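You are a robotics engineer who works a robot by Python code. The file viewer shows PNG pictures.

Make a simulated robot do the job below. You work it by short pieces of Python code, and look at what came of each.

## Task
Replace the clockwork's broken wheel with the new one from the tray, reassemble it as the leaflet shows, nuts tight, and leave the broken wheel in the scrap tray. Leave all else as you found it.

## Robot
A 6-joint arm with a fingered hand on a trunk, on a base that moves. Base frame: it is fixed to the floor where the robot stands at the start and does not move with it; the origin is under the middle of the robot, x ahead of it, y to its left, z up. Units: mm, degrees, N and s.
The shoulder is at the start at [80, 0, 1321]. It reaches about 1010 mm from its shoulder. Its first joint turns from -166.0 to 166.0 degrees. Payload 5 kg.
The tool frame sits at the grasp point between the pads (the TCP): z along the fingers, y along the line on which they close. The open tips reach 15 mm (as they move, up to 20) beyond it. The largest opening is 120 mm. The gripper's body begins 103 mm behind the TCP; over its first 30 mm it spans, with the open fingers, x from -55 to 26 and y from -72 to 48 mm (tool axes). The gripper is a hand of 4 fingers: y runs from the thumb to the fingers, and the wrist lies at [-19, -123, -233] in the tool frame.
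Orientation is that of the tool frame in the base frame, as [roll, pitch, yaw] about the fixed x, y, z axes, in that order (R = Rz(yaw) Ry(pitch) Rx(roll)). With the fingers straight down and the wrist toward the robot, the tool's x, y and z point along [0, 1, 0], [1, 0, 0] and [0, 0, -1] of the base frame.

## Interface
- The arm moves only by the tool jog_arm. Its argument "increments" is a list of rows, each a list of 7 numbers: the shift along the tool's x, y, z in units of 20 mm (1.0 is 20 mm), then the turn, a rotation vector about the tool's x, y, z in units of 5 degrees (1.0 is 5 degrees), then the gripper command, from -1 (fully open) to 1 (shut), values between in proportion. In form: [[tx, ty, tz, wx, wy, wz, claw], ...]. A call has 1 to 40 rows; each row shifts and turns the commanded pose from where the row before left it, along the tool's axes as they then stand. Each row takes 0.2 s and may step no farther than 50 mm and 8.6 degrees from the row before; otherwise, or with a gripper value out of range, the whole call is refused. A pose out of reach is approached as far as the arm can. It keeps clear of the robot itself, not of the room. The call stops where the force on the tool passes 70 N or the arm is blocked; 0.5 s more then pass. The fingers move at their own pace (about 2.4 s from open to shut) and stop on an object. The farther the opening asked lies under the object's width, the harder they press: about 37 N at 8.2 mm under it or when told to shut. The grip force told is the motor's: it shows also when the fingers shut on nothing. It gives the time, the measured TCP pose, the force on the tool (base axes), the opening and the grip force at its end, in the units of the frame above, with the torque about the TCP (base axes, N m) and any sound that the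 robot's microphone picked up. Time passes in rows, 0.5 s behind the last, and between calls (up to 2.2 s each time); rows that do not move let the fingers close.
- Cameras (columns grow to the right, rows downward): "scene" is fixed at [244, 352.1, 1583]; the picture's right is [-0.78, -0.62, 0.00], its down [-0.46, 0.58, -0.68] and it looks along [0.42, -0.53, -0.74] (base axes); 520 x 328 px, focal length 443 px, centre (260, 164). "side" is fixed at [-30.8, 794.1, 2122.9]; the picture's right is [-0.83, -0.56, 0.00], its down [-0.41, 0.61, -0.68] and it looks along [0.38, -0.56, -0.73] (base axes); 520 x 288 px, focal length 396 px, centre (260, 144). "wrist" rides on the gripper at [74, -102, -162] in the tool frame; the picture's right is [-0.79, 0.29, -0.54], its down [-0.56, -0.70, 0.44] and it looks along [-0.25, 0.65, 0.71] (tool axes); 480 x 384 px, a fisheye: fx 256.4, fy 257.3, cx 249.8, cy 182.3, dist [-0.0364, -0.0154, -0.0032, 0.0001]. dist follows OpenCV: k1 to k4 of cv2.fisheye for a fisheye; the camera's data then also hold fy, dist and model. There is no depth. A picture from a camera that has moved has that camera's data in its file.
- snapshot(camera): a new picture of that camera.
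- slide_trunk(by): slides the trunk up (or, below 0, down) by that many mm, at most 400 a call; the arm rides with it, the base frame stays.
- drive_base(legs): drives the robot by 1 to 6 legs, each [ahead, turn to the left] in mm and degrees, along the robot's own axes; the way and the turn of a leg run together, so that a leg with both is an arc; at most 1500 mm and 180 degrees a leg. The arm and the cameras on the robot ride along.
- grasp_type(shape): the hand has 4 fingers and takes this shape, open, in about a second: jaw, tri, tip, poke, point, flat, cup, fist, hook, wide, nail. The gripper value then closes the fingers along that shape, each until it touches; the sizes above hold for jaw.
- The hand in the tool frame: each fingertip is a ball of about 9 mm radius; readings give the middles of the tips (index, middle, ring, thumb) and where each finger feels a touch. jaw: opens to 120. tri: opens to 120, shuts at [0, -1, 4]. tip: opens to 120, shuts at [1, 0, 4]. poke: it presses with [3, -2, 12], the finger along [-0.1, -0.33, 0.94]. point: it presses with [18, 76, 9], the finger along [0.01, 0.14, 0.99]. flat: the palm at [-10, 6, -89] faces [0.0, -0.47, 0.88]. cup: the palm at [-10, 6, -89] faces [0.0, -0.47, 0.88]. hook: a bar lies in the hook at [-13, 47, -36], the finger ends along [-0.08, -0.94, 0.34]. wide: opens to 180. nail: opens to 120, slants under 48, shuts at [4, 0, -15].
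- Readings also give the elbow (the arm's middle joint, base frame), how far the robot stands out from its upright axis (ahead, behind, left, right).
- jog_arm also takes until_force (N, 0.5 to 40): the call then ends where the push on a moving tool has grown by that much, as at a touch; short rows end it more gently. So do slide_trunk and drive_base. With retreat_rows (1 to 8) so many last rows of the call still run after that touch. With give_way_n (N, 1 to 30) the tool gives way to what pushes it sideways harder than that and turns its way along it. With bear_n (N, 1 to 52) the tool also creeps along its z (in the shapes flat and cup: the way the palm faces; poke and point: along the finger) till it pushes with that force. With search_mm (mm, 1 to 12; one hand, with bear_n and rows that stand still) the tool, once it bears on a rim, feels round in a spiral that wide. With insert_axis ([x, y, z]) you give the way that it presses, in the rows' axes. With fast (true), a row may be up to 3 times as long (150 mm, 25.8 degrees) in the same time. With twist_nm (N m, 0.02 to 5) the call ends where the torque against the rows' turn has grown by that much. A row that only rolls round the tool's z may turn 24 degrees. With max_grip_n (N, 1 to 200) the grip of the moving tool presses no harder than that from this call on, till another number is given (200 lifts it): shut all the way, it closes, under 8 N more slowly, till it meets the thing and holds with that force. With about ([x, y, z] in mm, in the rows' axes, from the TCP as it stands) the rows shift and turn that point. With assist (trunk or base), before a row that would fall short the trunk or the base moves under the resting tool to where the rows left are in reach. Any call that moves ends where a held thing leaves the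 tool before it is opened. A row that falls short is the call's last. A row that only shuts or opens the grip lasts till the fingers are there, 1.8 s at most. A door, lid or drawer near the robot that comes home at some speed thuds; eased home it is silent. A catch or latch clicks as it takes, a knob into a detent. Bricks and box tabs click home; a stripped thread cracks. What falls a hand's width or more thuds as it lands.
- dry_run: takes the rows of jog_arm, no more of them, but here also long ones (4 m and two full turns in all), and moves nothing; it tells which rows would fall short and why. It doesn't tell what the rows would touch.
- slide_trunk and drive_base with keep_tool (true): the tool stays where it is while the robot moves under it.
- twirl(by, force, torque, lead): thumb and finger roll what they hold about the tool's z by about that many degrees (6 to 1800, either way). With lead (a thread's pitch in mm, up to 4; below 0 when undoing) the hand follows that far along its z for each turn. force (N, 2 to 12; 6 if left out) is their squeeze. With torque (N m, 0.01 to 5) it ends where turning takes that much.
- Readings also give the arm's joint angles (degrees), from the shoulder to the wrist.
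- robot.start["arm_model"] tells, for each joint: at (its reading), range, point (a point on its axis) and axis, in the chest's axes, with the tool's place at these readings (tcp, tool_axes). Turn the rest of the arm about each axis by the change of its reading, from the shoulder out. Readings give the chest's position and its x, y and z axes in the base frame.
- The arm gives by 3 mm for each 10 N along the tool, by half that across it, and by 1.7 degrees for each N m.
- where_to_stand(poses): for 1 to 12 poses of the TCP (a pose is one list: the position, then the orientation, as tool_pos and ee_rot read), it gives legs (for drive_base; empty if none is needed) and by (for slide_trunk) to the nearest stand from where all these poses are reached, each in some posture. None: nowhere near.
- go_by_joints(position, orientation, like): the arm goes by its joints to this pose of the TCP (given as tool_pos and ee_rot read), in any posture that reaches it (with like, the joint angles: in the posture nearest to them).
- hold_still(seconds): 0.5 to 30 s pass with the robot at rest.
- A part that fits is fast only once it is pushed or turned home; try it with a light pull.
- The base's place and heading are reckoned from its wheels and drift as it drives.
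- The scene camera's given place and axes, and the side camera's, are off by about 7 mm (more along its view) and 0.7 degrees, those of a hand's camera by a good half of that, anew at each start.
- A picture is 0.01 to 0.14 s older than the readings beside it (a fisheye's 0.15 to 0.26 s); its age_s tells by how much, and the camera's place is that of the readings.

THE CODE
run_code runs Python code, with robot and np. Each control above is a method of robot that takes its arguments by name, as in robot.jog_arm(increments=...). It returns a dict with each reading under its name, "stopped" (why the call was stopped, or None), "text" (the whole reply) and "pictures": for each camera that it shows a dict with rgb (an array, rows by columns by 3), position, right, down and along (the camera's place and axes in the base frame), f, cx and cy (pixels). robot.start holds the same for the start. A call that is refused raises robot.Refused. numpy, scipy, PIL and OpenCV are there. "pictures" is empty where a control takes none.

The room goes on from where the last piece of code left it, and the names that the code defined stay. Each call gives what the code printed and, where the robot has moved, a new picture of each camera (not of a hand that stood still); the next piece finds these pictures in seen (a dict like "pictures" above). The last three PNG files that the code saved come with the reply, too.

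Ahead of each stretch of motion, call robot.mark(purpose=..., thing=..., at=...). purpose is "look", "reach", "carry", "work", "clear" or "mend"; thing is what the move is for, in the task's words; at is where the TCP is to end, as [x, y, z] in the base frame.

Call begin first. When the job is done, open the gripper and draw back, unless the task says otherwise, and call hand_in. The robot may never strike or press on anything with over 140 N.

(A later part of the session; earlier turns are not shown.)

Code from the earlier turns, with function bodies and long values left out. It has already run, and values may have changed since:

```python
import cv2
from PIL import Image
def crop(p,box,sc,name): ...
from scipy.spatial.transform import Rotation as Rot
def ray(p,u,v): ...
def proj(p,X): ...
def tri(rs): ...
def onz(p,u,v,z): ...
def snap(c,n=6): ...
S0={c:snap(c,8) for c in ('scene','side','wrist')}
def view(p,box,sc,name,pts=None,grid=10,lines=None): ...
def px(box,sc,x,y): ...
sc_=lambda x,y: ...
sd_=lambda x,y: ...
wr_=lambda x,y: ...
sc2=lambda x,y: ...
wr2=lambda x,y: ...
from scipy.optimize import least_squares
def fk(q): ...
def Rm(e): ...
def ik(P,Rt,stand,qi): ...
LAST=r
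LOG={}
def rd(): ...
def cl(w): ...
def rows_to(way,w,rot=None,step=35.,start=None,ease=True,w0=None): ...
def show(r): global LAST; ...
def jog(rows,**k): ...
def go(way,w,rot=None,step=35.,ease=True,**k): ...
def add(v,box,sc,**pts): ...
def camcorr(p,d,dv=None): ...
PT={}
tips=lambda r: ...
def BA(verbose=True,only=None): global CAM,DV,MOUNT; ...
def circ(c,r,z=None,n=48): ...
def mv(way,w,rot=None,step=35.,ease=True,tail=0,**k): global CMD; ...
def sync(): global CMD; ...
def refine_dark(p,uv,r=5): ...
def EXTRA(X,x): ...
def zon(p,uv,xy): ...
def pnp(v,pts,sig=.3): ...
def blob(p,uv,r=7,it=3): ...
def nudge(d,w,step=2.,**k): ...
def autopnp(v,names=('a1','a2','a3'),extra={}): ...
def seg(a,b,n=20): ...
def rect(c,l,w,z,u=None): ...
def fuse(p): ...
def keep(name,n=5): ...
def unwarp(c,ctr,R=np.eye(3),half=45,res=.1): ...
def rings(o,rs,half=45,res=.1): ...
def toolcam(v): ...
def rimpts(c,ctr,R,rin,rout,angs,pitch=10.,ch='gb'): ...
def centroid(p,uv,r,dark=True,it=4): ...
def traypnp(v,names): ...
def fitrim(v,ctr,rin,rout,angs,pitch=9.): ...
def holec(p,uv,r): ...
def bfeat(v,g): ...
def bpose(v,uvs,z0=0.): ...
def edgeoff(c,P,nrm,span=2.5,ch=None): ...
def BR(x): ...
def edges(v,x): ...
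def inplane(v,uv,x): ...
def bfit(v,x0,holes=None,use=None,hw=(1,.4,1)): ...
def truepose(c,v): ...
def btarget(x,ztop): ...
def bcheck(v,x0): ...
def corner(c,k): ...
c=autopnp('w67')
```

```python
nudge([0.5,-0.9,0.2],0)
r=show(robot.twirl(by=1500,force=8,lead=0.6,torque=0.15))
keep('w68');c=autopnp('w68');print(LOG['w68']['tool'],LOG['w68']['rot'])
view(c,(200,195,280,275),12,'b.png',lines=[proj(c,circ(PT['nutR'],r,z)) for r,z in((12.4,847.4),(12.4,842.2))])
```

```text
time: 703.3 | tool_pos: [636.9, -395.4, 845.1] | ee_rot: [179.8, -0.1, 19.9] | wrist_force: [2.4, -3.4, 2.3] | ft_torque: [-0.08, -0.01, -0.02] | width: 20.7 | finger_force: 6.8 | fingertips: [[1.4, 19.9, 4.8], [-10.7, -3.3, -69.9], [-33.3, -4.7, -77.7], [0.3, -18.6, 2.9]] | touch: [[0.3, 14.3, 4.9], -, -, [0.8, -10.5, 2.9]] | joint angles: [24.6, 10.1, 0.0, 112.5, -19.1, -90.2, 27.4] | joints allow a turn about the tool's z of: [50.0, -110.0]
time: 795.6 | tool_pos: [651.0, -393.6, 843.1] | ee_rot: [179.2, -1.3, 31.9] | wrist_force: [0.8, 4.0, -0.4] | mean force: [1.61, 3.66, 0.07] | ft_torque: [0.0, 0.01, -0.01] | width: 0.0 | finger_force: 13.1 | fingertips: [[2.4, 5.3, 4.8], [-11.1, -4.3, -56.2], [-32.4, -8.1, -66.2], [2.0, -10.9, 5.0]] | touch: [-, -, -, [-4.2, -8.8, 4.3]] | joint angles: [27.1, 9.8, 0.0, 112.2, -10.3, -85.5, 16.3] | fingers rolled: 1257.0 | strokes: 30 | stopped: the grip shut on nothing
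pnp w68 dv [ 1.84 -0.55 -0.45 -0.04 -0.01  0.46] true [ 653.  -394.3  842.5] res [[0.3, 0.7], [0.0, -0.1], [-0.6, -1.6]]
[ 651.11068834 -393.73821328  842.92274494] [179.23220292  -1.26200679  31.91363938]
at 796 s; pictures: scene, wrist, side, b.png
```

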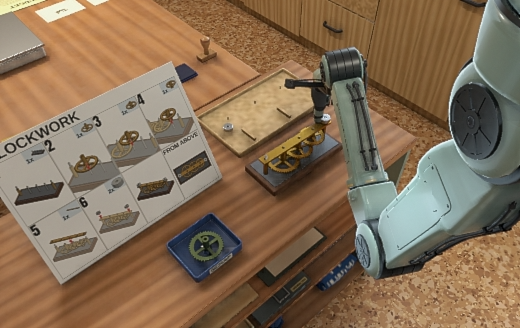

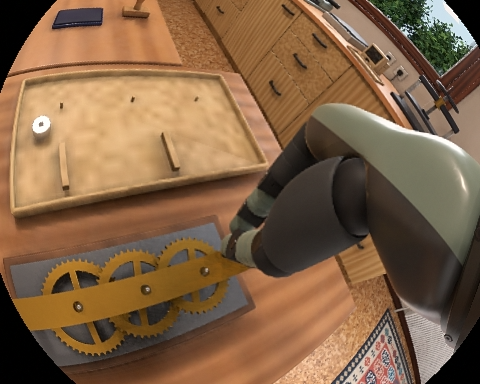

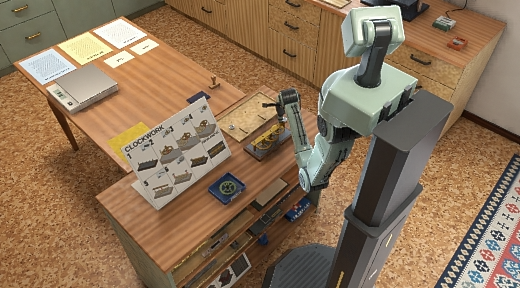

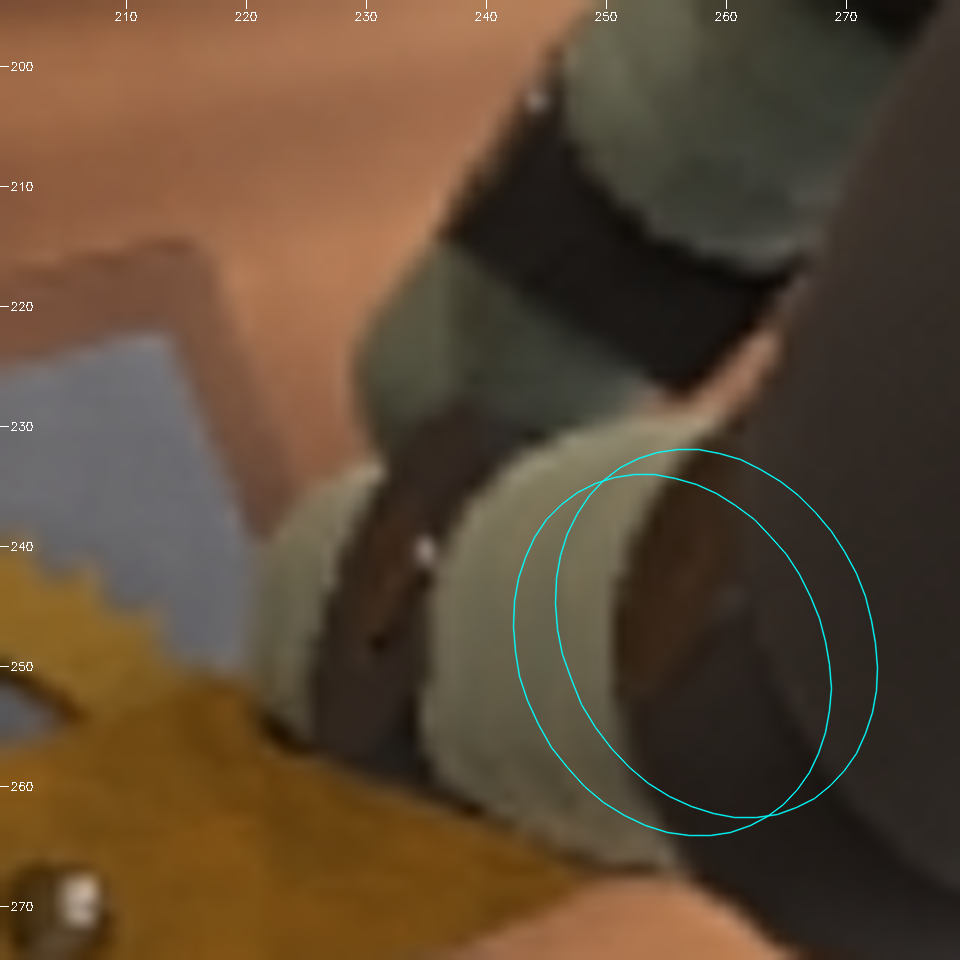

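```python
sc=snap('scene',6); sd=snap('side',6)
print(CAM.keys() if isinstance(CAM,dict) else type(CAM))
c=dict(CAM['scene']) if isinstance(CAM,dict) else None
print({k:v for k,v in c.items() if k!='rgb'})
c['rgb']=sc['rgb']
P=np.array([PT[k] for k in ['nutL','nutR','a1','a2','a3','plNL','plNR','plFL','plFR']])
uv=proj(c,P);print(uv.round(1))
box=(int(uv[:,0].min()-25),int(uv[:,1].min()-25),int(uv[:,0].max()+25),int(uv[:,1].max()+25))
view(c,box,6,'a.png',pts=uv)
c0=dict(c);c0['rgb']=S0['scene']['rgb'];view(c0,box,6,'b.png',pts=uv)
```

```text
dict_keys(['scene', 'side', 'w0', 'w2', 'w1', 'w3', 'w4', 'w5', 'w6', 'w7', 'w8', 'w11', 'w12', 'w13', 'w20', 'w21', 'w28', 'w32', 'w27', 'w40', 'w35'])
{'position': array([ 247.61553517,  348.25069584, 1578.6582957 ]), 'right': array([-0.78421966, -0.62047626, -0.00295419]), 'down': array([-0.4586391 ,  0.58286735, -0.67075765]), 'along': array([ 0.4179111 , -0.52466643, -0.74167071]), 'f': 442.8, 'cx': 260.0, 'cy': 164.0, 'age_s': 0.098, 'n': [0.7702607715788923, 0.7718277155405213, 0.7701047091969012, 0.7712926289956711, 0.7711968496013013, 0.7728087642698632, 0.7720437914153829, 0.7712768004744828]}
[[265.5 154.4]
 [324.  116.2]
 [283.  146.9]
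 [298.2 136.8]
 [311.8 127.9]
 [274.8 186.7]
 [337.8 142.2]
 [249.4 164.9]
 [311.8 124. ]]
at 796 s; pictures: a.png, b.png
```

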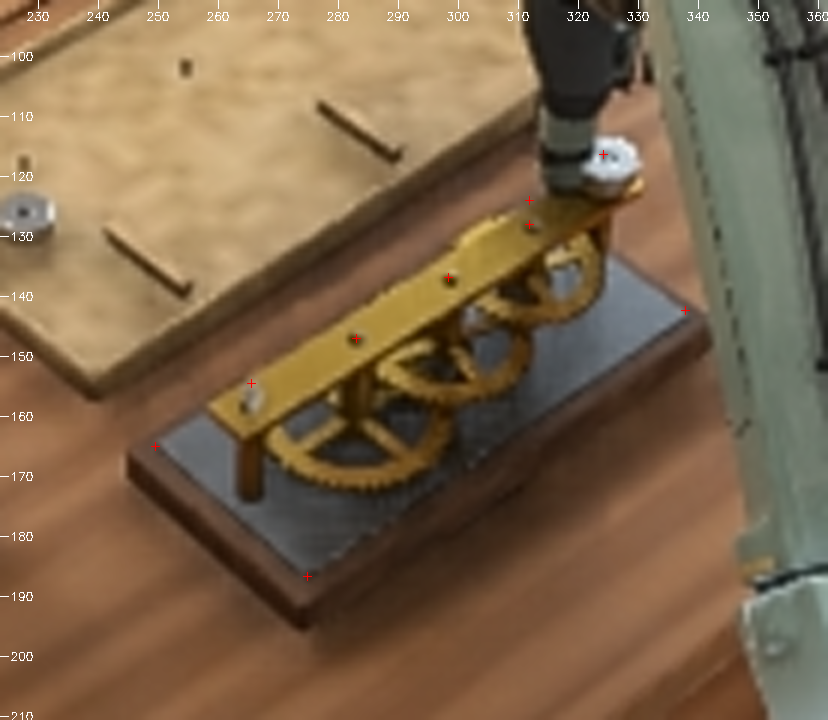

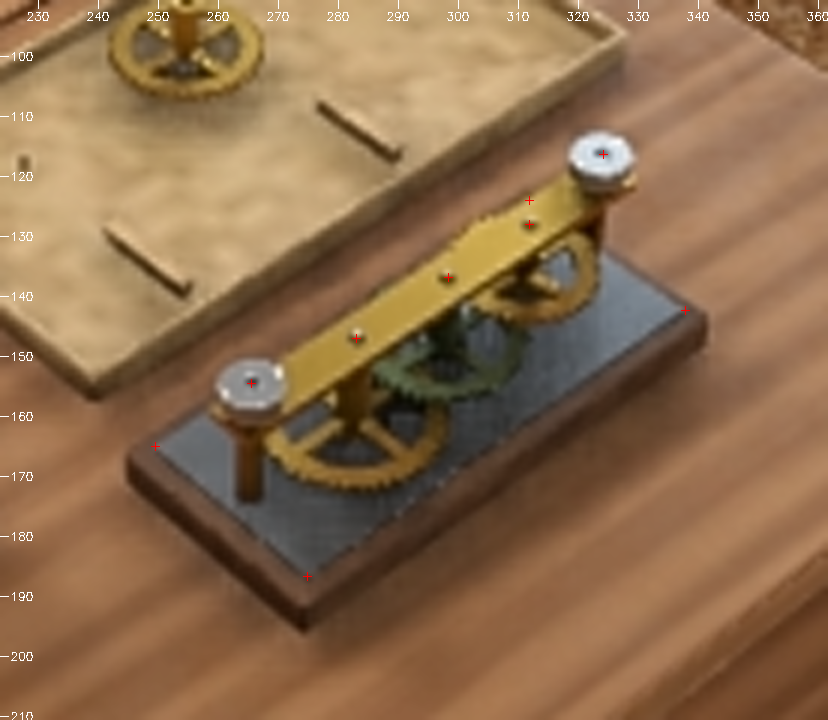

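```python
from scipy import ndimage as ndi
def shift(a,b,uv,r=6):
    """displacement of patch from a to b"""
    ga=a.astype(float);gb=b.astype(float)
    Y,X=np.mgrid[-r:r+1,-r:r+1].astype(float)
    def samp(g,d): return np.stack([ndi.map_coordinates(g[...,k],[Y+uv[1]+d[1],X+uv[0]+d[0]],order=3) for k in range(3)],-1)
    A=samp(ga,(0,0))
    def f(d):
        B=samp(gb,d[:2]);return (B*d[2]+d[3]-A).ravel()
    s=least_squares(f,[0,0,1,0],loss='soft_l1',f_scale=5,diff_step=None,x_scale=[1,1,.1,10]);return s.x[:2],np.sqrt(np.mean(s.fun**2))
for nm,uv_ in dict(botNL=(274,192),botFL=(247,167),plNR=(337,144),trayc=(239,154),rL=(254,138),rR=(289,116),a1=(283,147),a2=(298,137),pilL=(265,172),nutR=(327,116)).items():
    d,e=shift(S0['scene']['rgb'],sc['rgb'],uv_,r=4);print(nm,d.round(2),round(e,1))
p=keep('w69');cc=camcorr(p,MOUNT)
view(cc,(0,0,480,384),2,'a.png',pts=proj(cc,P),grid=20)
view(cc,(170,170,330,330),6,'b.png',pts=proj(cc,P),lines=[proj(cc,circ(PT['nutR'],12.5))])
print(p['tool'],p['rot'])
```

```text
botNL [-0.2  -0.08] 4.8
botFL [ 0.23 -0.53] 4.5
plNR [0.74 0.75] 8.8
trayc [-0.06 -0.04] 3.2
rL [0.05 0.01] 3.9
rR [0.01 0.  ] 4.5
a1 [-0.1   0.14] 11.2
a2 [0.62 0.21] 8.0
pilL [ 0.13 -0.31] 3.9
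nutR [1.26 0.51] 15.0
[ 651.11068834 -393.73821328  842.92274494] [179.23220292  -1.26200679  31.91363938]
at 796 s; pictures: a.png, b.png
```

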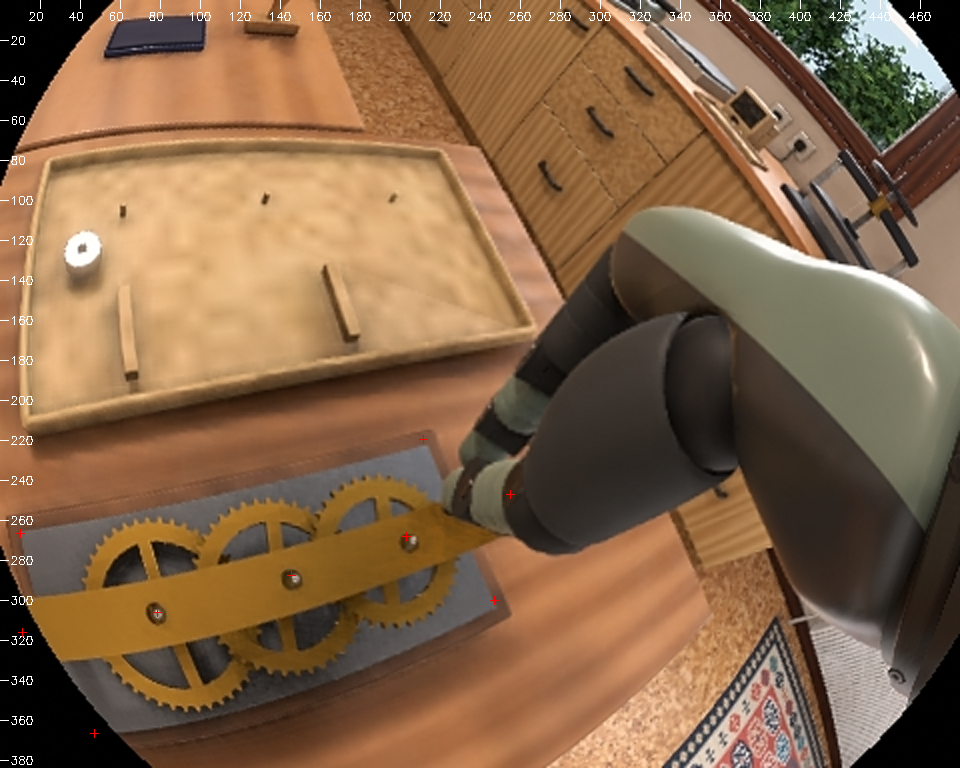

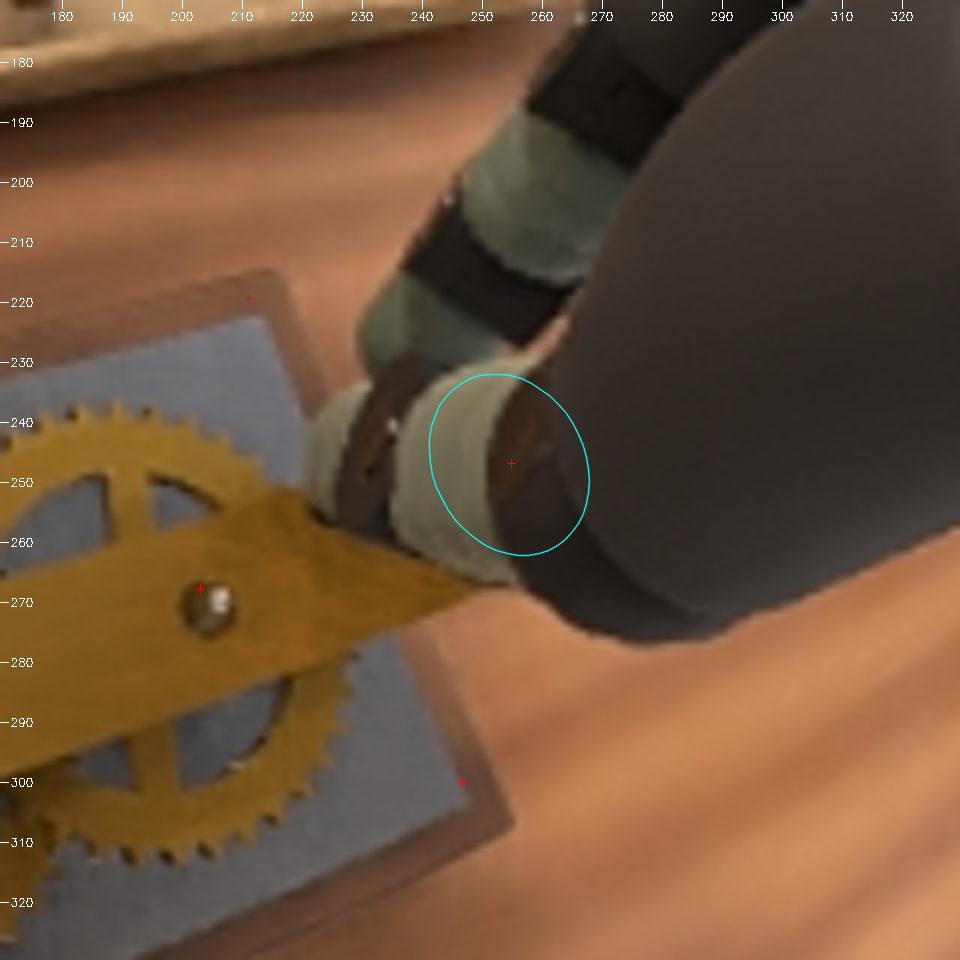

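```python
CW=['nutL','nutR','a1','a2','a3','plNL','plNR','plFL','plFR','botNL','botNR']
PT0={k:PT[k].copy() for k in PT}
def moved(X,m):
    c0=PT0['a2'];a=np.radians(m[2]);R2=np.array([[np.cos(a),-np.sin(a),0],[np.sin(a),np.cos(a),0],[0,0,1]])
    return (np.atleast_2d(X)-c0)@R2.T+c0+np.r_[m[0],m[1],0]
obs={}
for k in('a1','a2','a3'):
    uv=proj(cc,PT[k])[0]+(np.array([0,0]) if k=='a1' else np.array([1,2]));dist=np.linalg.norm(PT[k]-cc['position']);obs[k]=blob(cc,uv,r=4*256/dist+2.8,it=6)
obs['plNR']=np.array(px((170,170),6,470,803));obs['plFR']=np.array(px((170,170),6,263,317))
fx={'nutLt':centroid(cc,proj(cc,PT['nutLt'])[0],r=6.5*256/np.linalg.norm(PT['nutLt']-cc['position']))}
print(obs,fx,proj(cc,PT['nutLt']))
scs={'botNL':(onz(c,274,192,762),(-.2,-.08)),'botFL':(onz(c,247,167,770),(.23,-.53)),'plNR':(PT['plNR'],(.74,.75)),'pilL':(onz(c,265,172,780),(.13,-.31)),'a2':(PT['a2'],(.55,.25))}
def f(x):
    m=x[:3];d=x[3:];q=camcorr(LOG['w69'],MOUNT,d);r=[]
    for k,uv in obs.items(): r+=list((proj(q,moved(PT0[k],m))[0]-uv)/(.3 if k[0]=='a' else .6))
    for k,uv in fx.items(): r+=list((proj(q,PT0[k])[0]-uv)/.3)
    for k,(X,dd) in scs.items(): r+=list((proj(c,moved(X,m))[0]-proj(c,X)[0]-dd)/.15)
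    return np.r_[r,d/np.array([.6,.6,.6,.14,.14,.14])]
s=least_squares(f,np.zeros(9),loss='soft_l1',f_scale=2);print(s.x.round(2),s.fun.round(1))
for k in CW: print(k,moved(PT0[k],s.x[:3])[0].round(1))
print('tcp',(LOG['w69']['tool']+s.x[3:6]).round(1))
Xn=moved(PT0['nutR'],s.x[:3])[0];print(proj(c,Xn))
view(c,(305,100,345,135),20,'a.png',pts=proj(c,Xn),lines=[proj(c,circ(Xn,12.5))],grid=5)
view(c0,(305,100,345,135),20,'b.png',pts=proj(c,PT0['nutR']),lines=[proj(c,circ(PT0['nutR'],12.5))],grid=5)
```

```text
{'a1': array([ 77.68851151, 306.33838311]), 'a2': array([145.37862266, 289.1483331 ]), 'a3': array([204.18498019, 271.24047119]), 'plNR': array([247.91666667, 303.41666667]), 'plFR': array([213.41666667, 222.41666667])} {'nutLt': array([ 40.58619347, 123.80118746])} [[ 41.0194559  124.49703424]]
[-1.62 -0.24 -1.09  0.03 -0.85 -0.55 -0.01  0.05  0.14] [ 0.2  0.1  0.7  0.8 -0.3 -1.7 -1.1  0.3 -0.6 -0.4  0.3  0.5 -1.  -0.2
  0.1  0.4  1.3  0.3 -0.6  0.5  0.4 -0.1  0.1 -1.4 -0.9 -0.1  0.3  1. ]
nutL [ 671.7 -204.6  841.9]
nutR [ 633.8 -396.8  842. ]
a1 [ 660.9 -259.4  828.3]
a2 [ 651.2 -309.5  828.3]
a3 [ 642.1 -355.6  828.4]
plNL [ 629.1 -184.6  776.2]
plNR [ 586.7 -400.2  776.2]
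plFL [ 718.8 -202.6  776.2]
plFR [ 676.9 -417.8  776.3]
botNL [ 622.8 -174.6  755.6]
botNR [ 577.4 -407.2  755.6]
tcp [ 651.1 -394.6  842.4]
[[325.12041087 116.73210772]]
at 796 s; pictures: a.png, b.png
```

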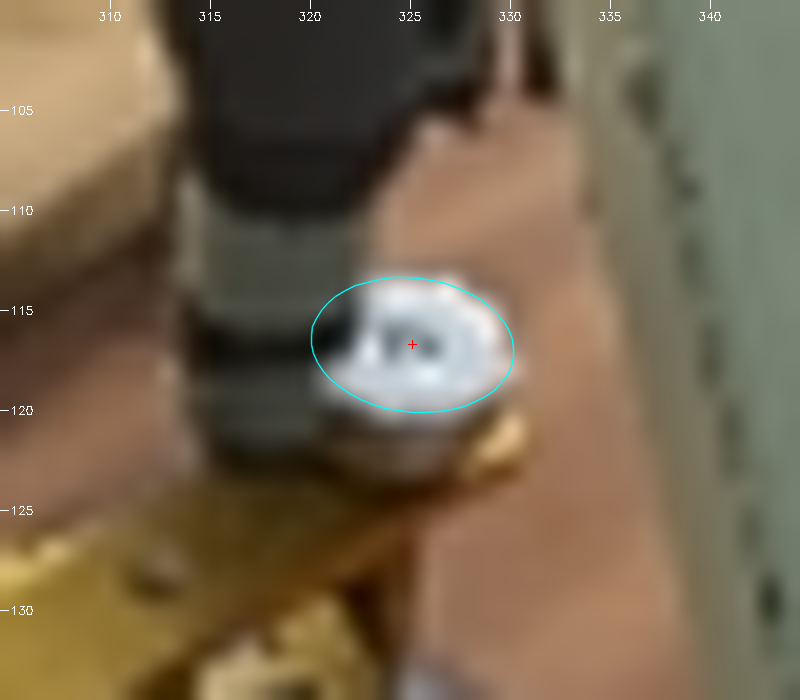

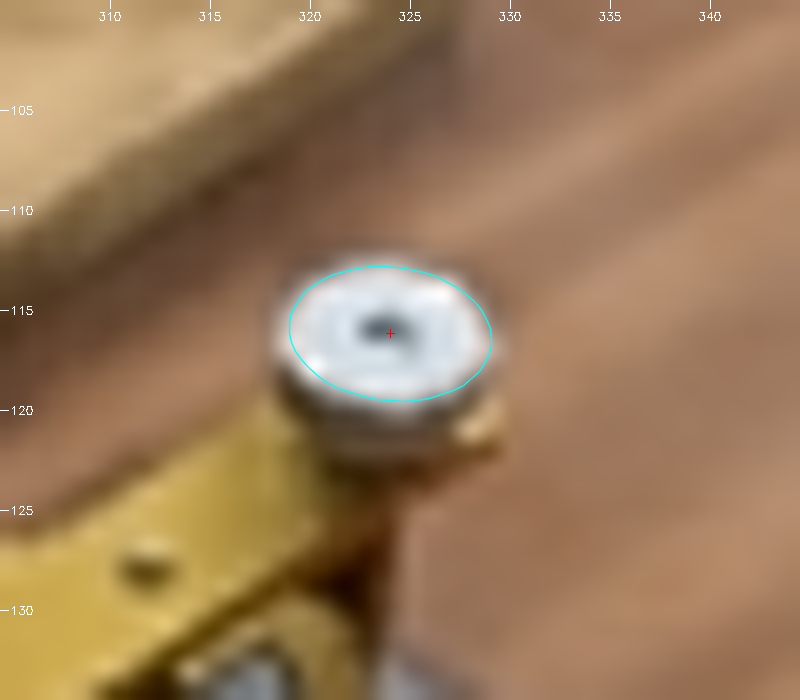

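```python
MV=s.x[:3].copy()
for k in CW: PT[k]=moved(PT0[k],MV)[0]
CMD=[LOG['w69']['tool'].copy(),LOG['w69']['rot'].copy()]
goal=np.r_[PT['nutR'][:2],844.0];rotg=[180,0,120]
# offset so that the nut sits at tool (0.4,0.75)
goal=goal-Rm(rotg)@np.array([0.4,0.75,0])
rows0=[[0.04,0.01,-0.05,0,0,0,cl(38)]]*2+[[0,0,0,0,0,0,cl(38)]]*2
R=Rm(CMD[1]);p1=CMD[0]+R@np.array([.08,.02,-.1])*20
rows1=rows_to([goal],38,rotg,start=[p1,CMD[1]])
# clearance of the tips to the nut's axis along the way
pc,Rc=p1.copy(),R.copy()
for r_ in rows1:
    pc=pc+Rc@np.array(r_[:3])*20;Rc=Rc@Rot.from_rotvec(np.radians(np.array(r_[3:6])*5)).as_matrix()
    print([round(float(np.linalg.norm((pc+Rc@np.array(t))[:2]-PT['nutR'][:2])),1) for t in([2,27,4],[1,-28,4])],end=' ')
print();print(robot.dry_run(increments=rows0+rows1)['text'])
```

```text
[39.5, 27.5] [39.5, 25.8] [39.4, 23.9] [39.2, 22.3] [38.8, 21.0] [38.2, 20.1] [37.4, 19.7] [36.5, 19.8] [35.5, 20.2] [34.4, 21.0] [33.2, 22.0] [31.8, 23.2] [30.5, 24.6] [29.1, 25.9] [27.7, 27.3] [26.7, 28.3] [26.3, 28.8] 
every row is in reach
fingertips at the last pose, as now bent (base frame): [[637.0, -393.0, 839.0], [635.0, -410.0, 900.0], [643.0, -431.0, 910.0], [622.0, -403.0, 839.0]]
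at 796 s; pictures: scene, wrist, side
```

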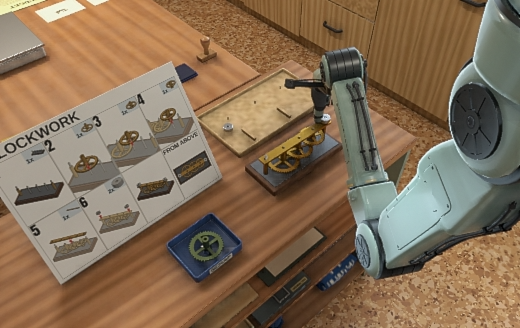

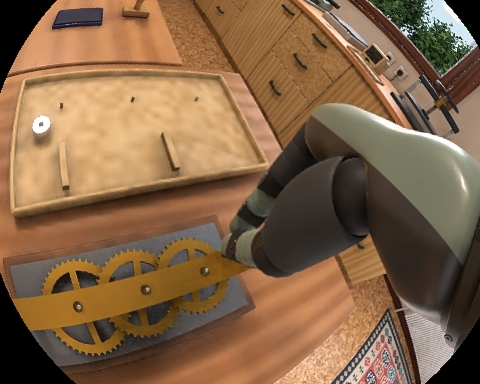

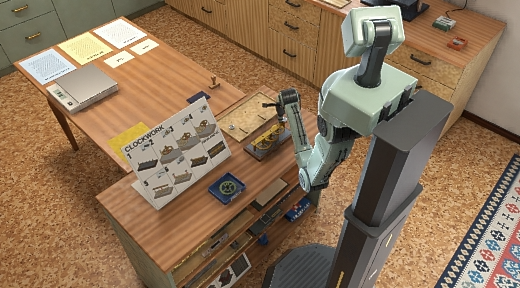

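```python
mid=np.r_[PT['nutR'][:2],844.3];rotm=[180,0,44]
rows1=rows_to([mid],38,rotm,start=[p1,CMD[1]],step=6,ease=False)
n=6;rows2=[]
rows2=rows_to([goal],38,rotg,start=[mid,rotm],ease=False)
# merge pure-roll rows by pairs
rows2=[[0,0,0,0,0,-76/5*w,cl(38)] for w in(.12,.19,.22,.22,.17,.08)]
pc,Rc=p1.copy(),R.copy()
for r_ in rows1+rows2:
    pc=pc+Rc@np.array(r_[:3])*20;Rc=Rc@Rot.from_rotvec(np.radians(np.array(r_[3:6])*5)).as_matrix()
    print([round(float(np.linalg.norm((pc+Rc@np.array(t))[:2]-PT['nutR'][:2])),1) for t in([2,27,4],[1,-28,4])],end=' ')
print(pc,Rot.from_matrix(Rc).as_euler('xyz',degrees=True))
robot.mark(purpose='mend',thing='right nut',at=[float(x) for x in mid])
r=jog(rows0+rows1+rows2)
CMD=[mid.copy(),np.array(rotg,float)]
p=keep('w70');cc=autopnp('w70')
view(cc,(0,0,480,384),2,'a.png',pts=proj(cc,np.array([PT[k] for k in CW])),grid=20)
view(cc,(205,195,285,275),12,'b.png',pts=proj(cc,PT['nutR']),lines=[proj(cc,circ(PT['nutR'],12.5))])
```

```text
[36.3, 26.2] [33.1, 25.4] [30.1, 26.1] [27.1, 28.0] [27.1, 28.0] [27.1, 28.0] [27.1, 28.0] [27.1, 28.0] [27.1, 28.0] [27.1, 28.0] [ 633.82075772 -396.75991445  844.3       ] [1.80000000e+02 1.27222187e-14 1.20000000e+02]
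time: 798.8 | tool_pos: [634.2, -398.7, 844.0] | ee_rot: [-180.0, 0.1, 120.2] | wrist_force: [-0.2, 1.2, 0.2] | ft_torque: [0.0, 0.0, -0.02] | width: 36.1 | finger_force: 0.1 | fingertips: [[0.0, 27.8, 5.0], [-11.1, -4.3, -56.2], [-33.4, -8.0, -65.0], [-0.6, -29.4, 3.9]] | joint angles: [43.8, 25.0, 0.0, 90.2, 39.0, -107.8, -71.6] | joints allow a turn about the tool's z of: [150.0, -10.0]
pnp w70 dv [ 1.34 -1.38 -0.44 -0.03 -0.01 -0.33] true [ 635.8 -400.4  844.3] res [[0.7, 0.2], [0.2, 0.3], [-0.4, -0.3]]
at 799 s; pictures: scene, wrist, side, a.png, b.png
```

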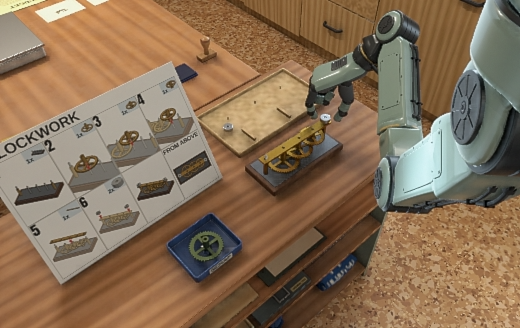

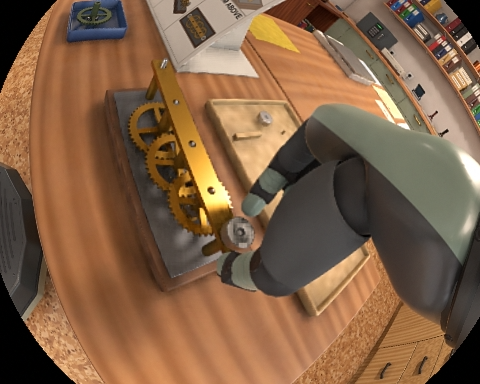

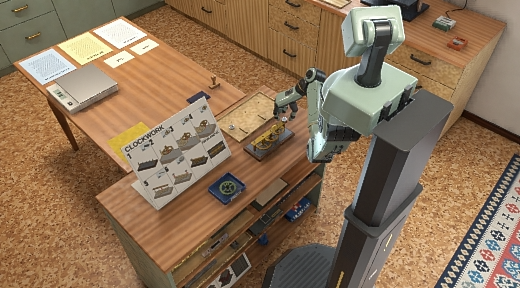

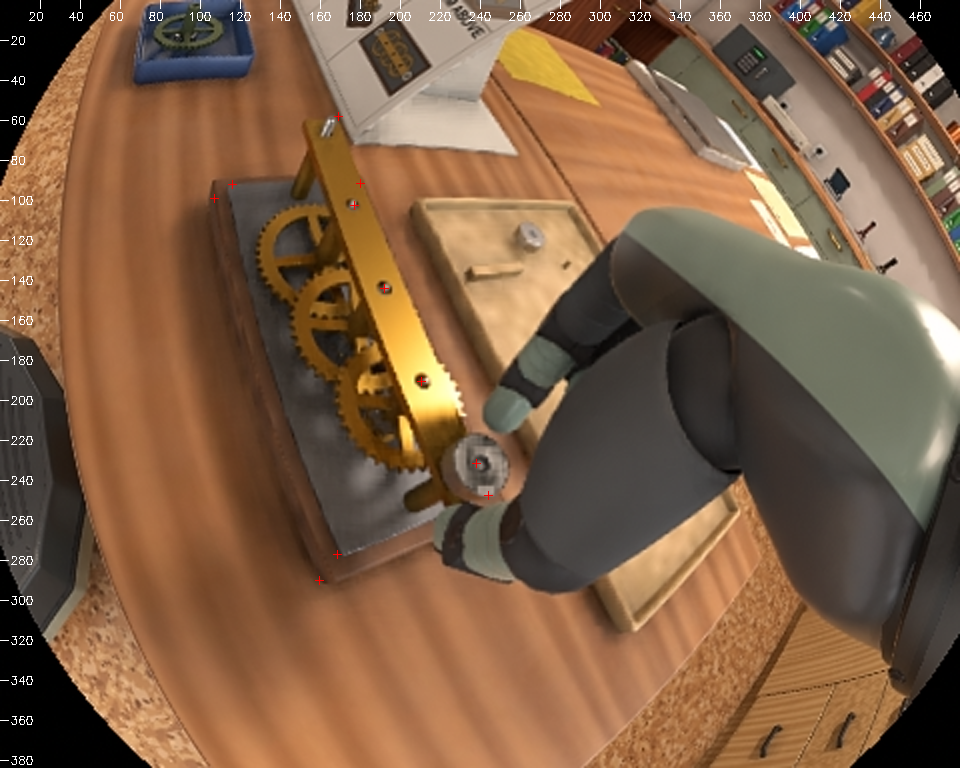

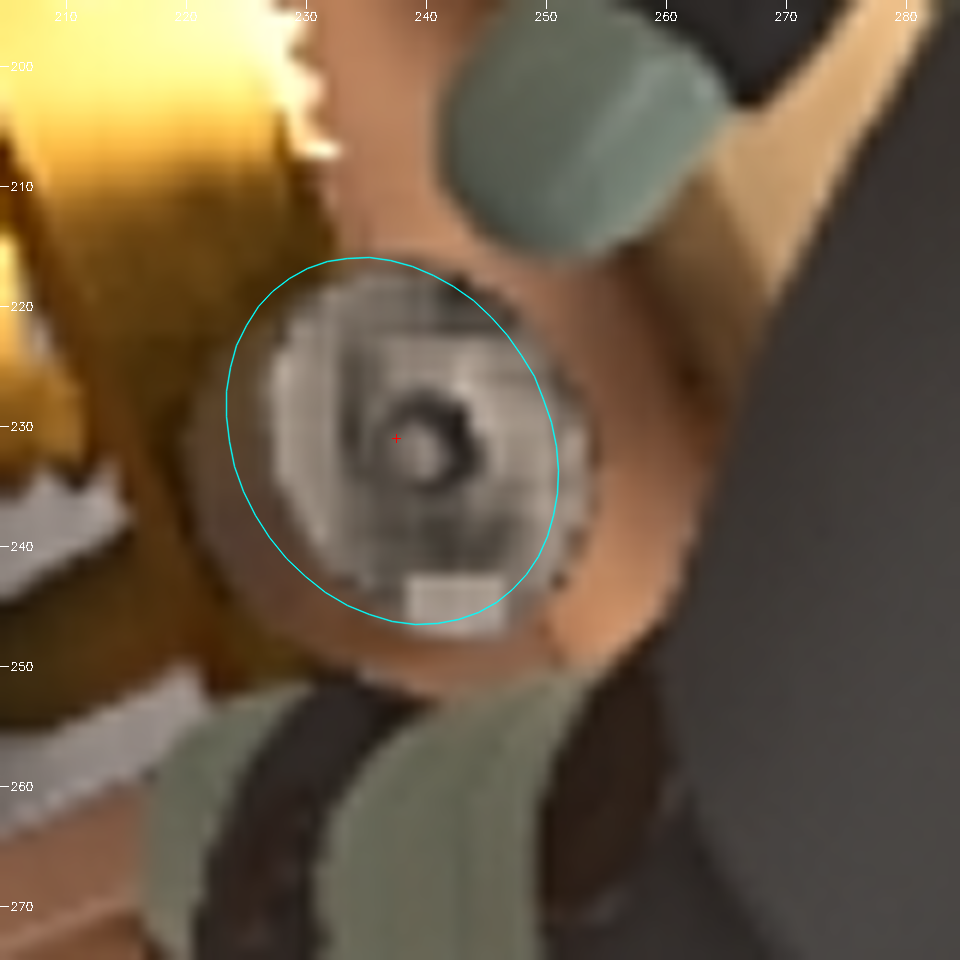

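```python
for k,v in LOG.items():
    t=v['tool']
    if min(np.linalg.norm(t[:2]-PT0['nutR'][:2]),np.linalg.norm(t[:2]-PT0['nutL'][:2]))<25 and t[2]<880: print(k,t.round(1),np.round(v['rot'],1))
r=show(robot.snapshot(camera='wrist')) if False else None
q=toolcam('w70')
for z in(0,1,2,3): print(z,onz(q,240.2,231.9,z).round(2))
```

```text
w3 [ 633.7 -391.1  871.5] [179.9  -0.3  80.3]
w4 [ 634.6 -394.2  846.4] [-1.799e+02 -1.000e-01  7.990e+01]
w5 [ 634.7 -397.   854.1] [179.4   0.5   3.1]
w6 [ 637.5 -396.7  843. ] [-1.797e+02 -1.000e-01  2.800e+00]
w7 [ 637.7 -398.6  842.8] [179.8   0.   63.1]
w8 [ 638.5 -398.   845.5] [179.8   0.2 113.5]
w9 [ 637.8 -397.8  843.7] [-180.     0.5  114.3]
w10 [ 636.7 -398.1  849.2] [179.8   0.7 114.3]
w13 [ 669.5 -205.4  850.6] [-179.8    0.    79.8]
w14 [ 672.  -203.3  842.5] [-179.9    0.    79.8]
w15 [ 669.7 -204.6  843. ] [179.4   0.6 120.7]
w16 [ 671.7 -204.1  846.3] [179.2   0.5 120.8]
w17 [ 671.3 -204.2  843.9] [177.7   1.5 121.7]
w18 [ 670.7 -205.5  844.3] [179.7   0.6 120.9]
w19 [ 671.  -202.8  849.5] [179.1   1.  120.8]
w64 [ 637.3 -398.3  862.9] [180.    0.4  80.2]
w65 [ 635.9 -397.1  857.8] [179.8  -0.   80.2]
w66 [ 637.1 -396.3  852.6] [179.7   0.   80.2]
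w67 [ 636.9 -394.7  845.4] [179.7  -0.3  19.9]
w68 [ 651.1 -393.7  842.9] [179.2  -1.3  31.9]
w69 [ 651.1 -393.7  842.9] [179.2  -1.3  31.9]
w70 [ 634.4 -399.1  844.7] [-1.800e+02  1.000e-01  1.201e+02]
0 [ 2.75 -0.6   0.  ]
1 [2.35 0.02 1.  ]
2 [1.94 0.63 2.  ]
3 [1.54 1.25 3.  ]
at 799 s; pictures: none, as the robot has not moved
```

```python
def mont(names,box=(220,210,266,256),sc=7,name='a.png',cols=4):
    ims=[]
    for n_ in names:
        im=LOG[n_]['rgb'][box[1]:box[3],box[0]:box[2]]
        o=cv2.resize(np.ascontiguousarray(im),None,fx=sc,fy=sc,interpolation=cv2.INTER_CUBIC);cv2.putText(o,n_,(4,16),0,.6,(0,255,0),2);ims.append(o)
    while len(ims)%cols: ims.append(np.zeros_like(ims[0]))
    Image.fromarray(np.vstack([np.hstack(ims[i:i+cols]) for i in range(0,len(ims),cols)])).save(name)
mont(['w4','w6','w7','w8','w9','w13','w14','w15','w16','w18','w67','w70'])
```

```text
at 799 s; pictures: a.png
```

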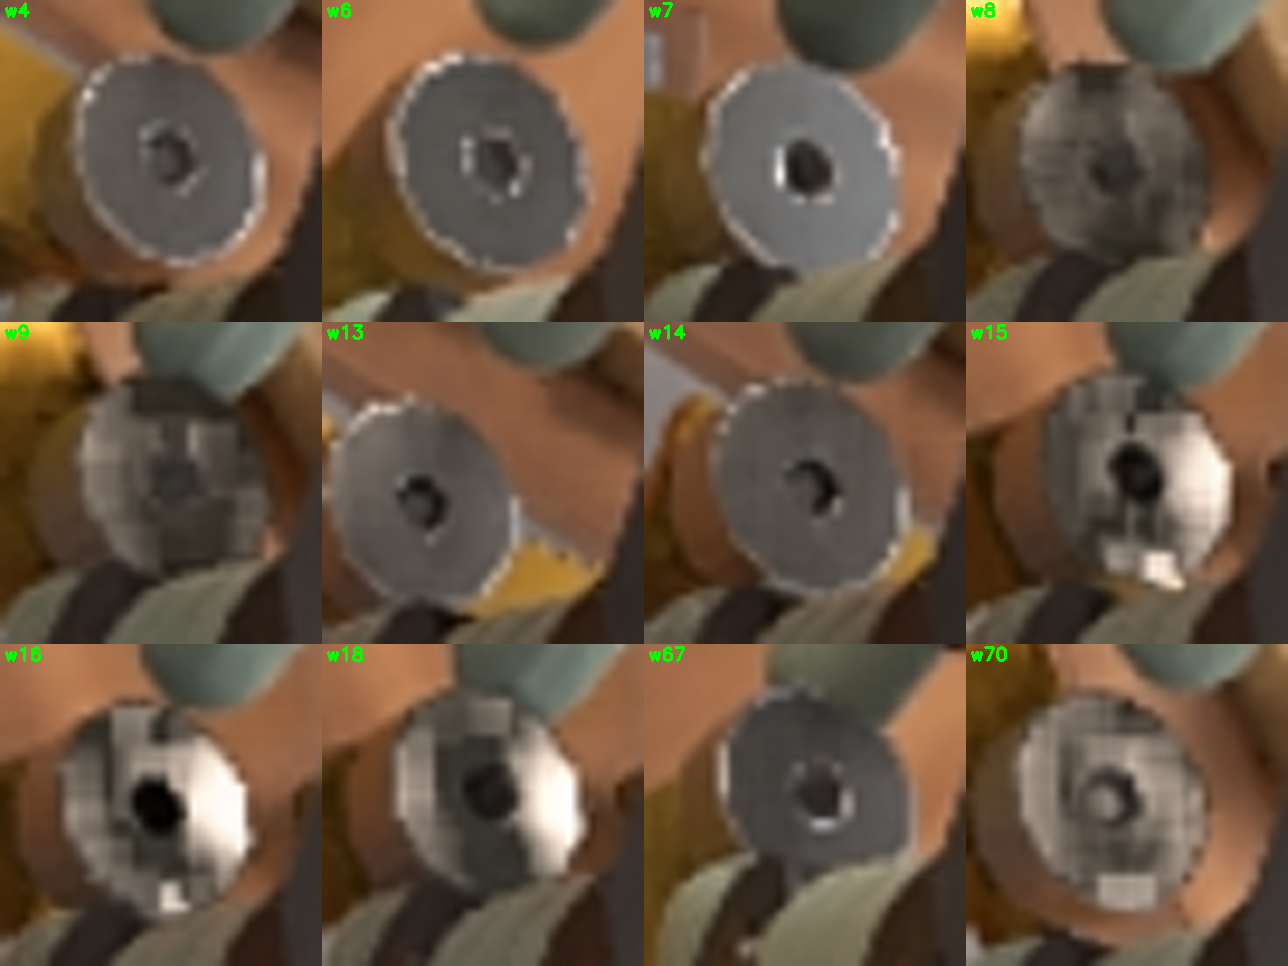

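```python
robot.mark(purpose='work',thing='right nut',at=[float(PT['nutR'][0]),float(PT['nutR'][1]),843.0])
r=jog([[.04,0,.035,0,0,0,cl(30)]]*2+[[0,0,0,0,0,0,1]]*2,max_grip_n=14)
p=keep('w71');q=toolcam('w71')
mont(['w70','w71'],cols=2,sc=12)
```

```text
time: 800.5 | tool_pos: [633.2, -396.1, 843.8] | ee_rot: [-179.7, -0.2, 119.9] | wrist_force: [-1.9, 0.9, 0.4] | mean force: [-0.63, 0.54, 0.14] | ft_torque: [0.0, -0.01, 0.01] | width: 24.1 | finger_force: 11.8 | fingertips: [[0.8, 19.0, 4.3], [-11.0, -4.1, -65.2], [-32.5, -7.9, -73.2], [-0.3, -19.9, 3.0]] | touch: [[-0.4, 13.3, 4.8], -, -, [-1.4, -12.6, 3.4]] | joint angles: [43.8, 24.5, 0.0, 90.7, 38.9, -107.9, -71.4] | joints allow a turn about the tool's z of: [150.0, -10.0]
at 800 s; pictures: scene, wrist, side, a.png
```

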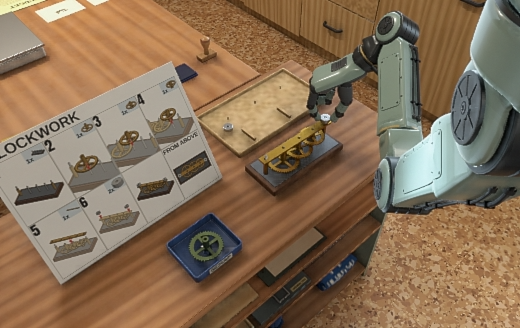

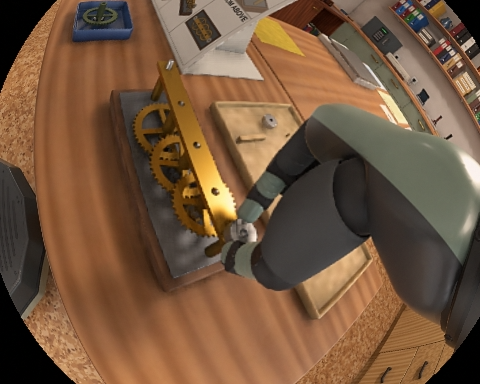

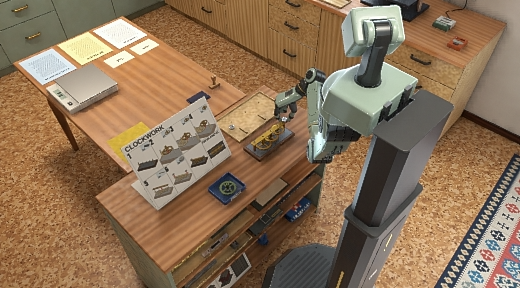

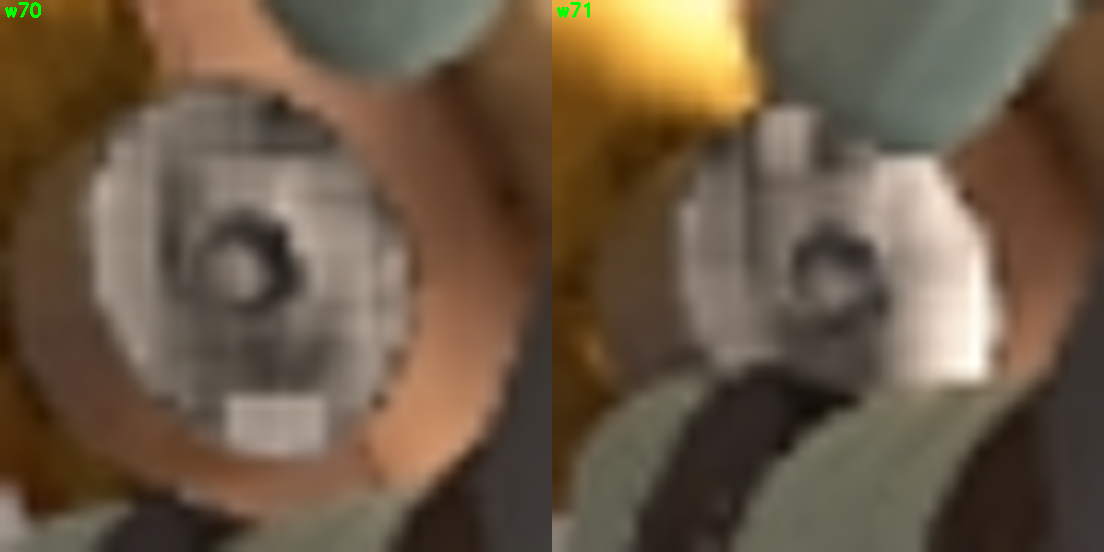

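```python
r=jog([[0,0,0,0,0,1.0,1]]*24,twist_nm=0.2,about=[-0.8,0.4,0])
p=keep('w72')
mont(['w71','w72'],cols=2,sc=12)
```

```text
time: 803.3 | tool_pos: [634.6, -397.1, 843.7] | ee_rot: [180.0, 0.0, 76.8] | wrist_force: [-0.5, -1.2, 1.1] | ft_torque: [0.0, 0.02, 0.22] | width: 22.3 | finger_force: 13.8 | fingertips: [[1.2, 18.0, 4.5], [-10.7, -2.6, -69.1], [-32.8, -4.8, -78.2], [-3.4, -18.8, 2.7]] | touch: [[-0.6, 11.3, 4.3], -, -, [-1.4, -12.2, 4.8]] | joint angles: [40.4, 13.3, 0.0, 108.0, 22.7, -91.1, -33.1] | joints allow a turn about the tool's z of: [110.0, -60.0] | stopped in row 10: the torque grew by the amount asked; the commanded pose is now the measured one
at 803 s; pictures: scene, wrist, side, a.png
```

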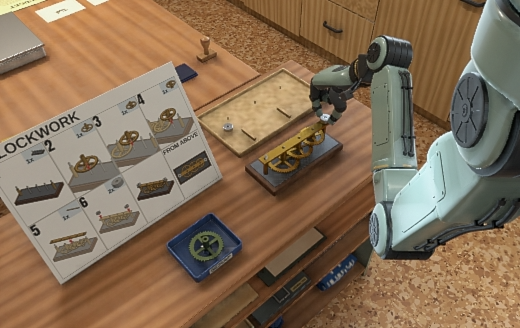

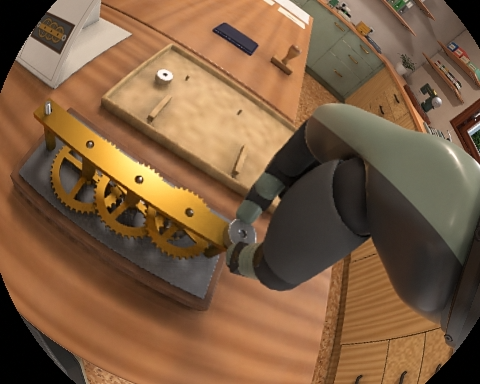

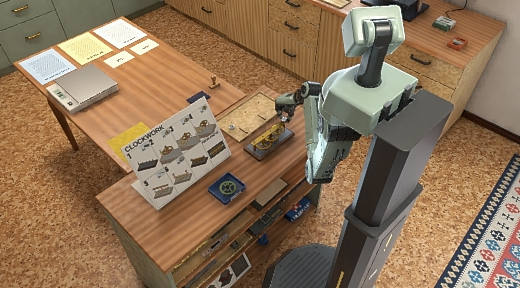

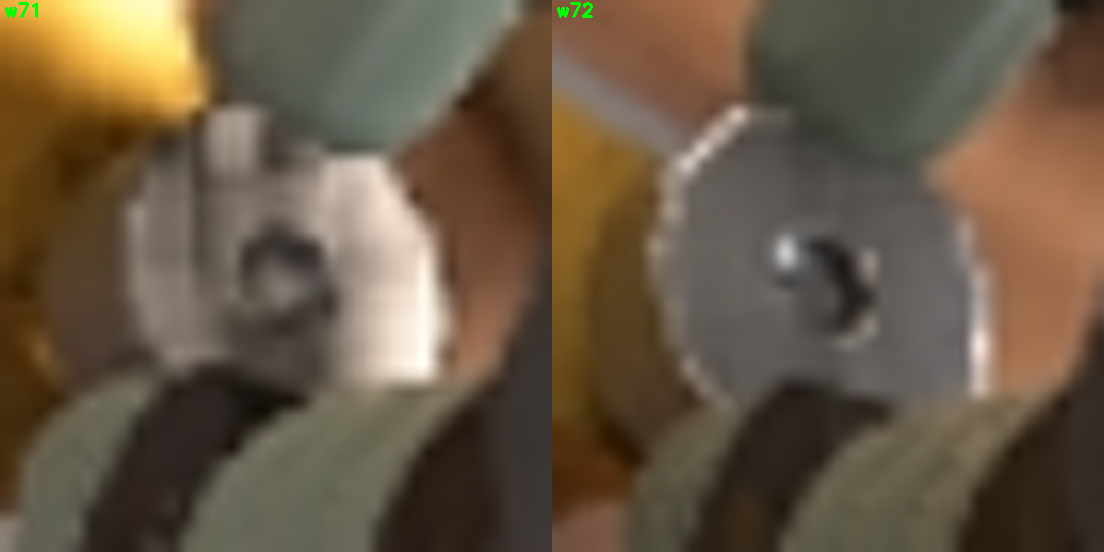

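```python
print(LOG['w72']['tool'],LOG['w72']['rot'])
robot.mark(purpose='clear',thing='right nut',at=[636,-396,868])
jog([[0,0,0,0,0,0,cl(35)]])
p=keep('w73');print(p['tool'],p['rot'])
CMD=[(LOG['w72']['tool']+p['tool'])/2,(np.r_[180,0,0]+np.r_[0,(LOG['w72']['rot'][1]+p['rot'][1])/2,(LOG['w72']['rot'][2]+p['rot'][2])/2])]
assert LAST['width']>30
x0,y0=CMD[0][:2];tx,ty=PT['nutLt'][:2]
robot.mark(purpose='reach',thing='left nut',at=[float(tx),float(ty),772.0])
mv([[x0,y0,864],[660,-383,876],[760,-328,856],[838,-285,815],[tx,ty,800],[tx,ty,789]],36,step=28,tail=1)
keep('w74');cc=camcorr(LOG['w74'],MOUNT);print(LOG['w74']['tool'],LOG['w74']['rot'])
view(cc,(180,190,280,290),10,'b.png',lines=[proj(cc,circ(PT['nutLt'],12.4))],pts=proj(cc,tips(LAST)[[0,3]]))
```

```text
[ 634.24498176 -396.97225632  844.29918535] [ 1.79922359e+02 -2.03942196e-02  7.67865254e+01]
time: 804.8 | tool_pos: [634.8, -397.0, 843.4] | ee_rot: [179.9, -0.1, 76.4] | wrist_force: [0.8, -0.2, 0.7] | mean force: [-0.09, 0.02, 0.36] | ft_torque: [0.0, 0.02, 0.01] | width: 37.4 | finger_force: 0.1 | fingertips: [[1.2, 25.6, 4.0], [-11.3, -4.9, -57.5], [-33.6, -7.8, -66.3], [-0.1, -28.0, 4.0]] | joint angles: [40.4, 13.1, 0.0, 108.1, 22.4, -90.9, -32.8] | joints allow a turn about the tool's z of: [110.0, -60.0]
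[ 633.97555265 -396.94372586  843.5140928 ] [ 1.79919875e+02 -7.13625717e-02  7.64419806e+01]
time: 808.0 | tool_pos: [854.9, -276.2, 789.2] | ee_rot: [179.9, 0.2, 79.8] | wrist_force: [-0.2, 0.2, -1.7] | ft_torque: [-0.01, 0.01, 0.02] | width: 36.7 | finger_force: 0.0 | fingertips: [[-0.8, 27.4, 4.2], [-11.4, -5.5, -56.9], [-33.2, -7.9, -65.1], [-0.1, -28.0, 4.0]] | joint angles: [13.5, 24.5, 0.0, 81.2, 9.9, -70.0, -16.4] | joints allow a turn about the tool's z of: [120.0, -70.0]
   read-cmd [0.5 0.  0.2] stopped: None
[ 855.10339023 -276.80730136  789.33644796] [179.85120234   0.23419022  79.78722033]
at 808 s; pictures: scene, wrist, side, b.png
```

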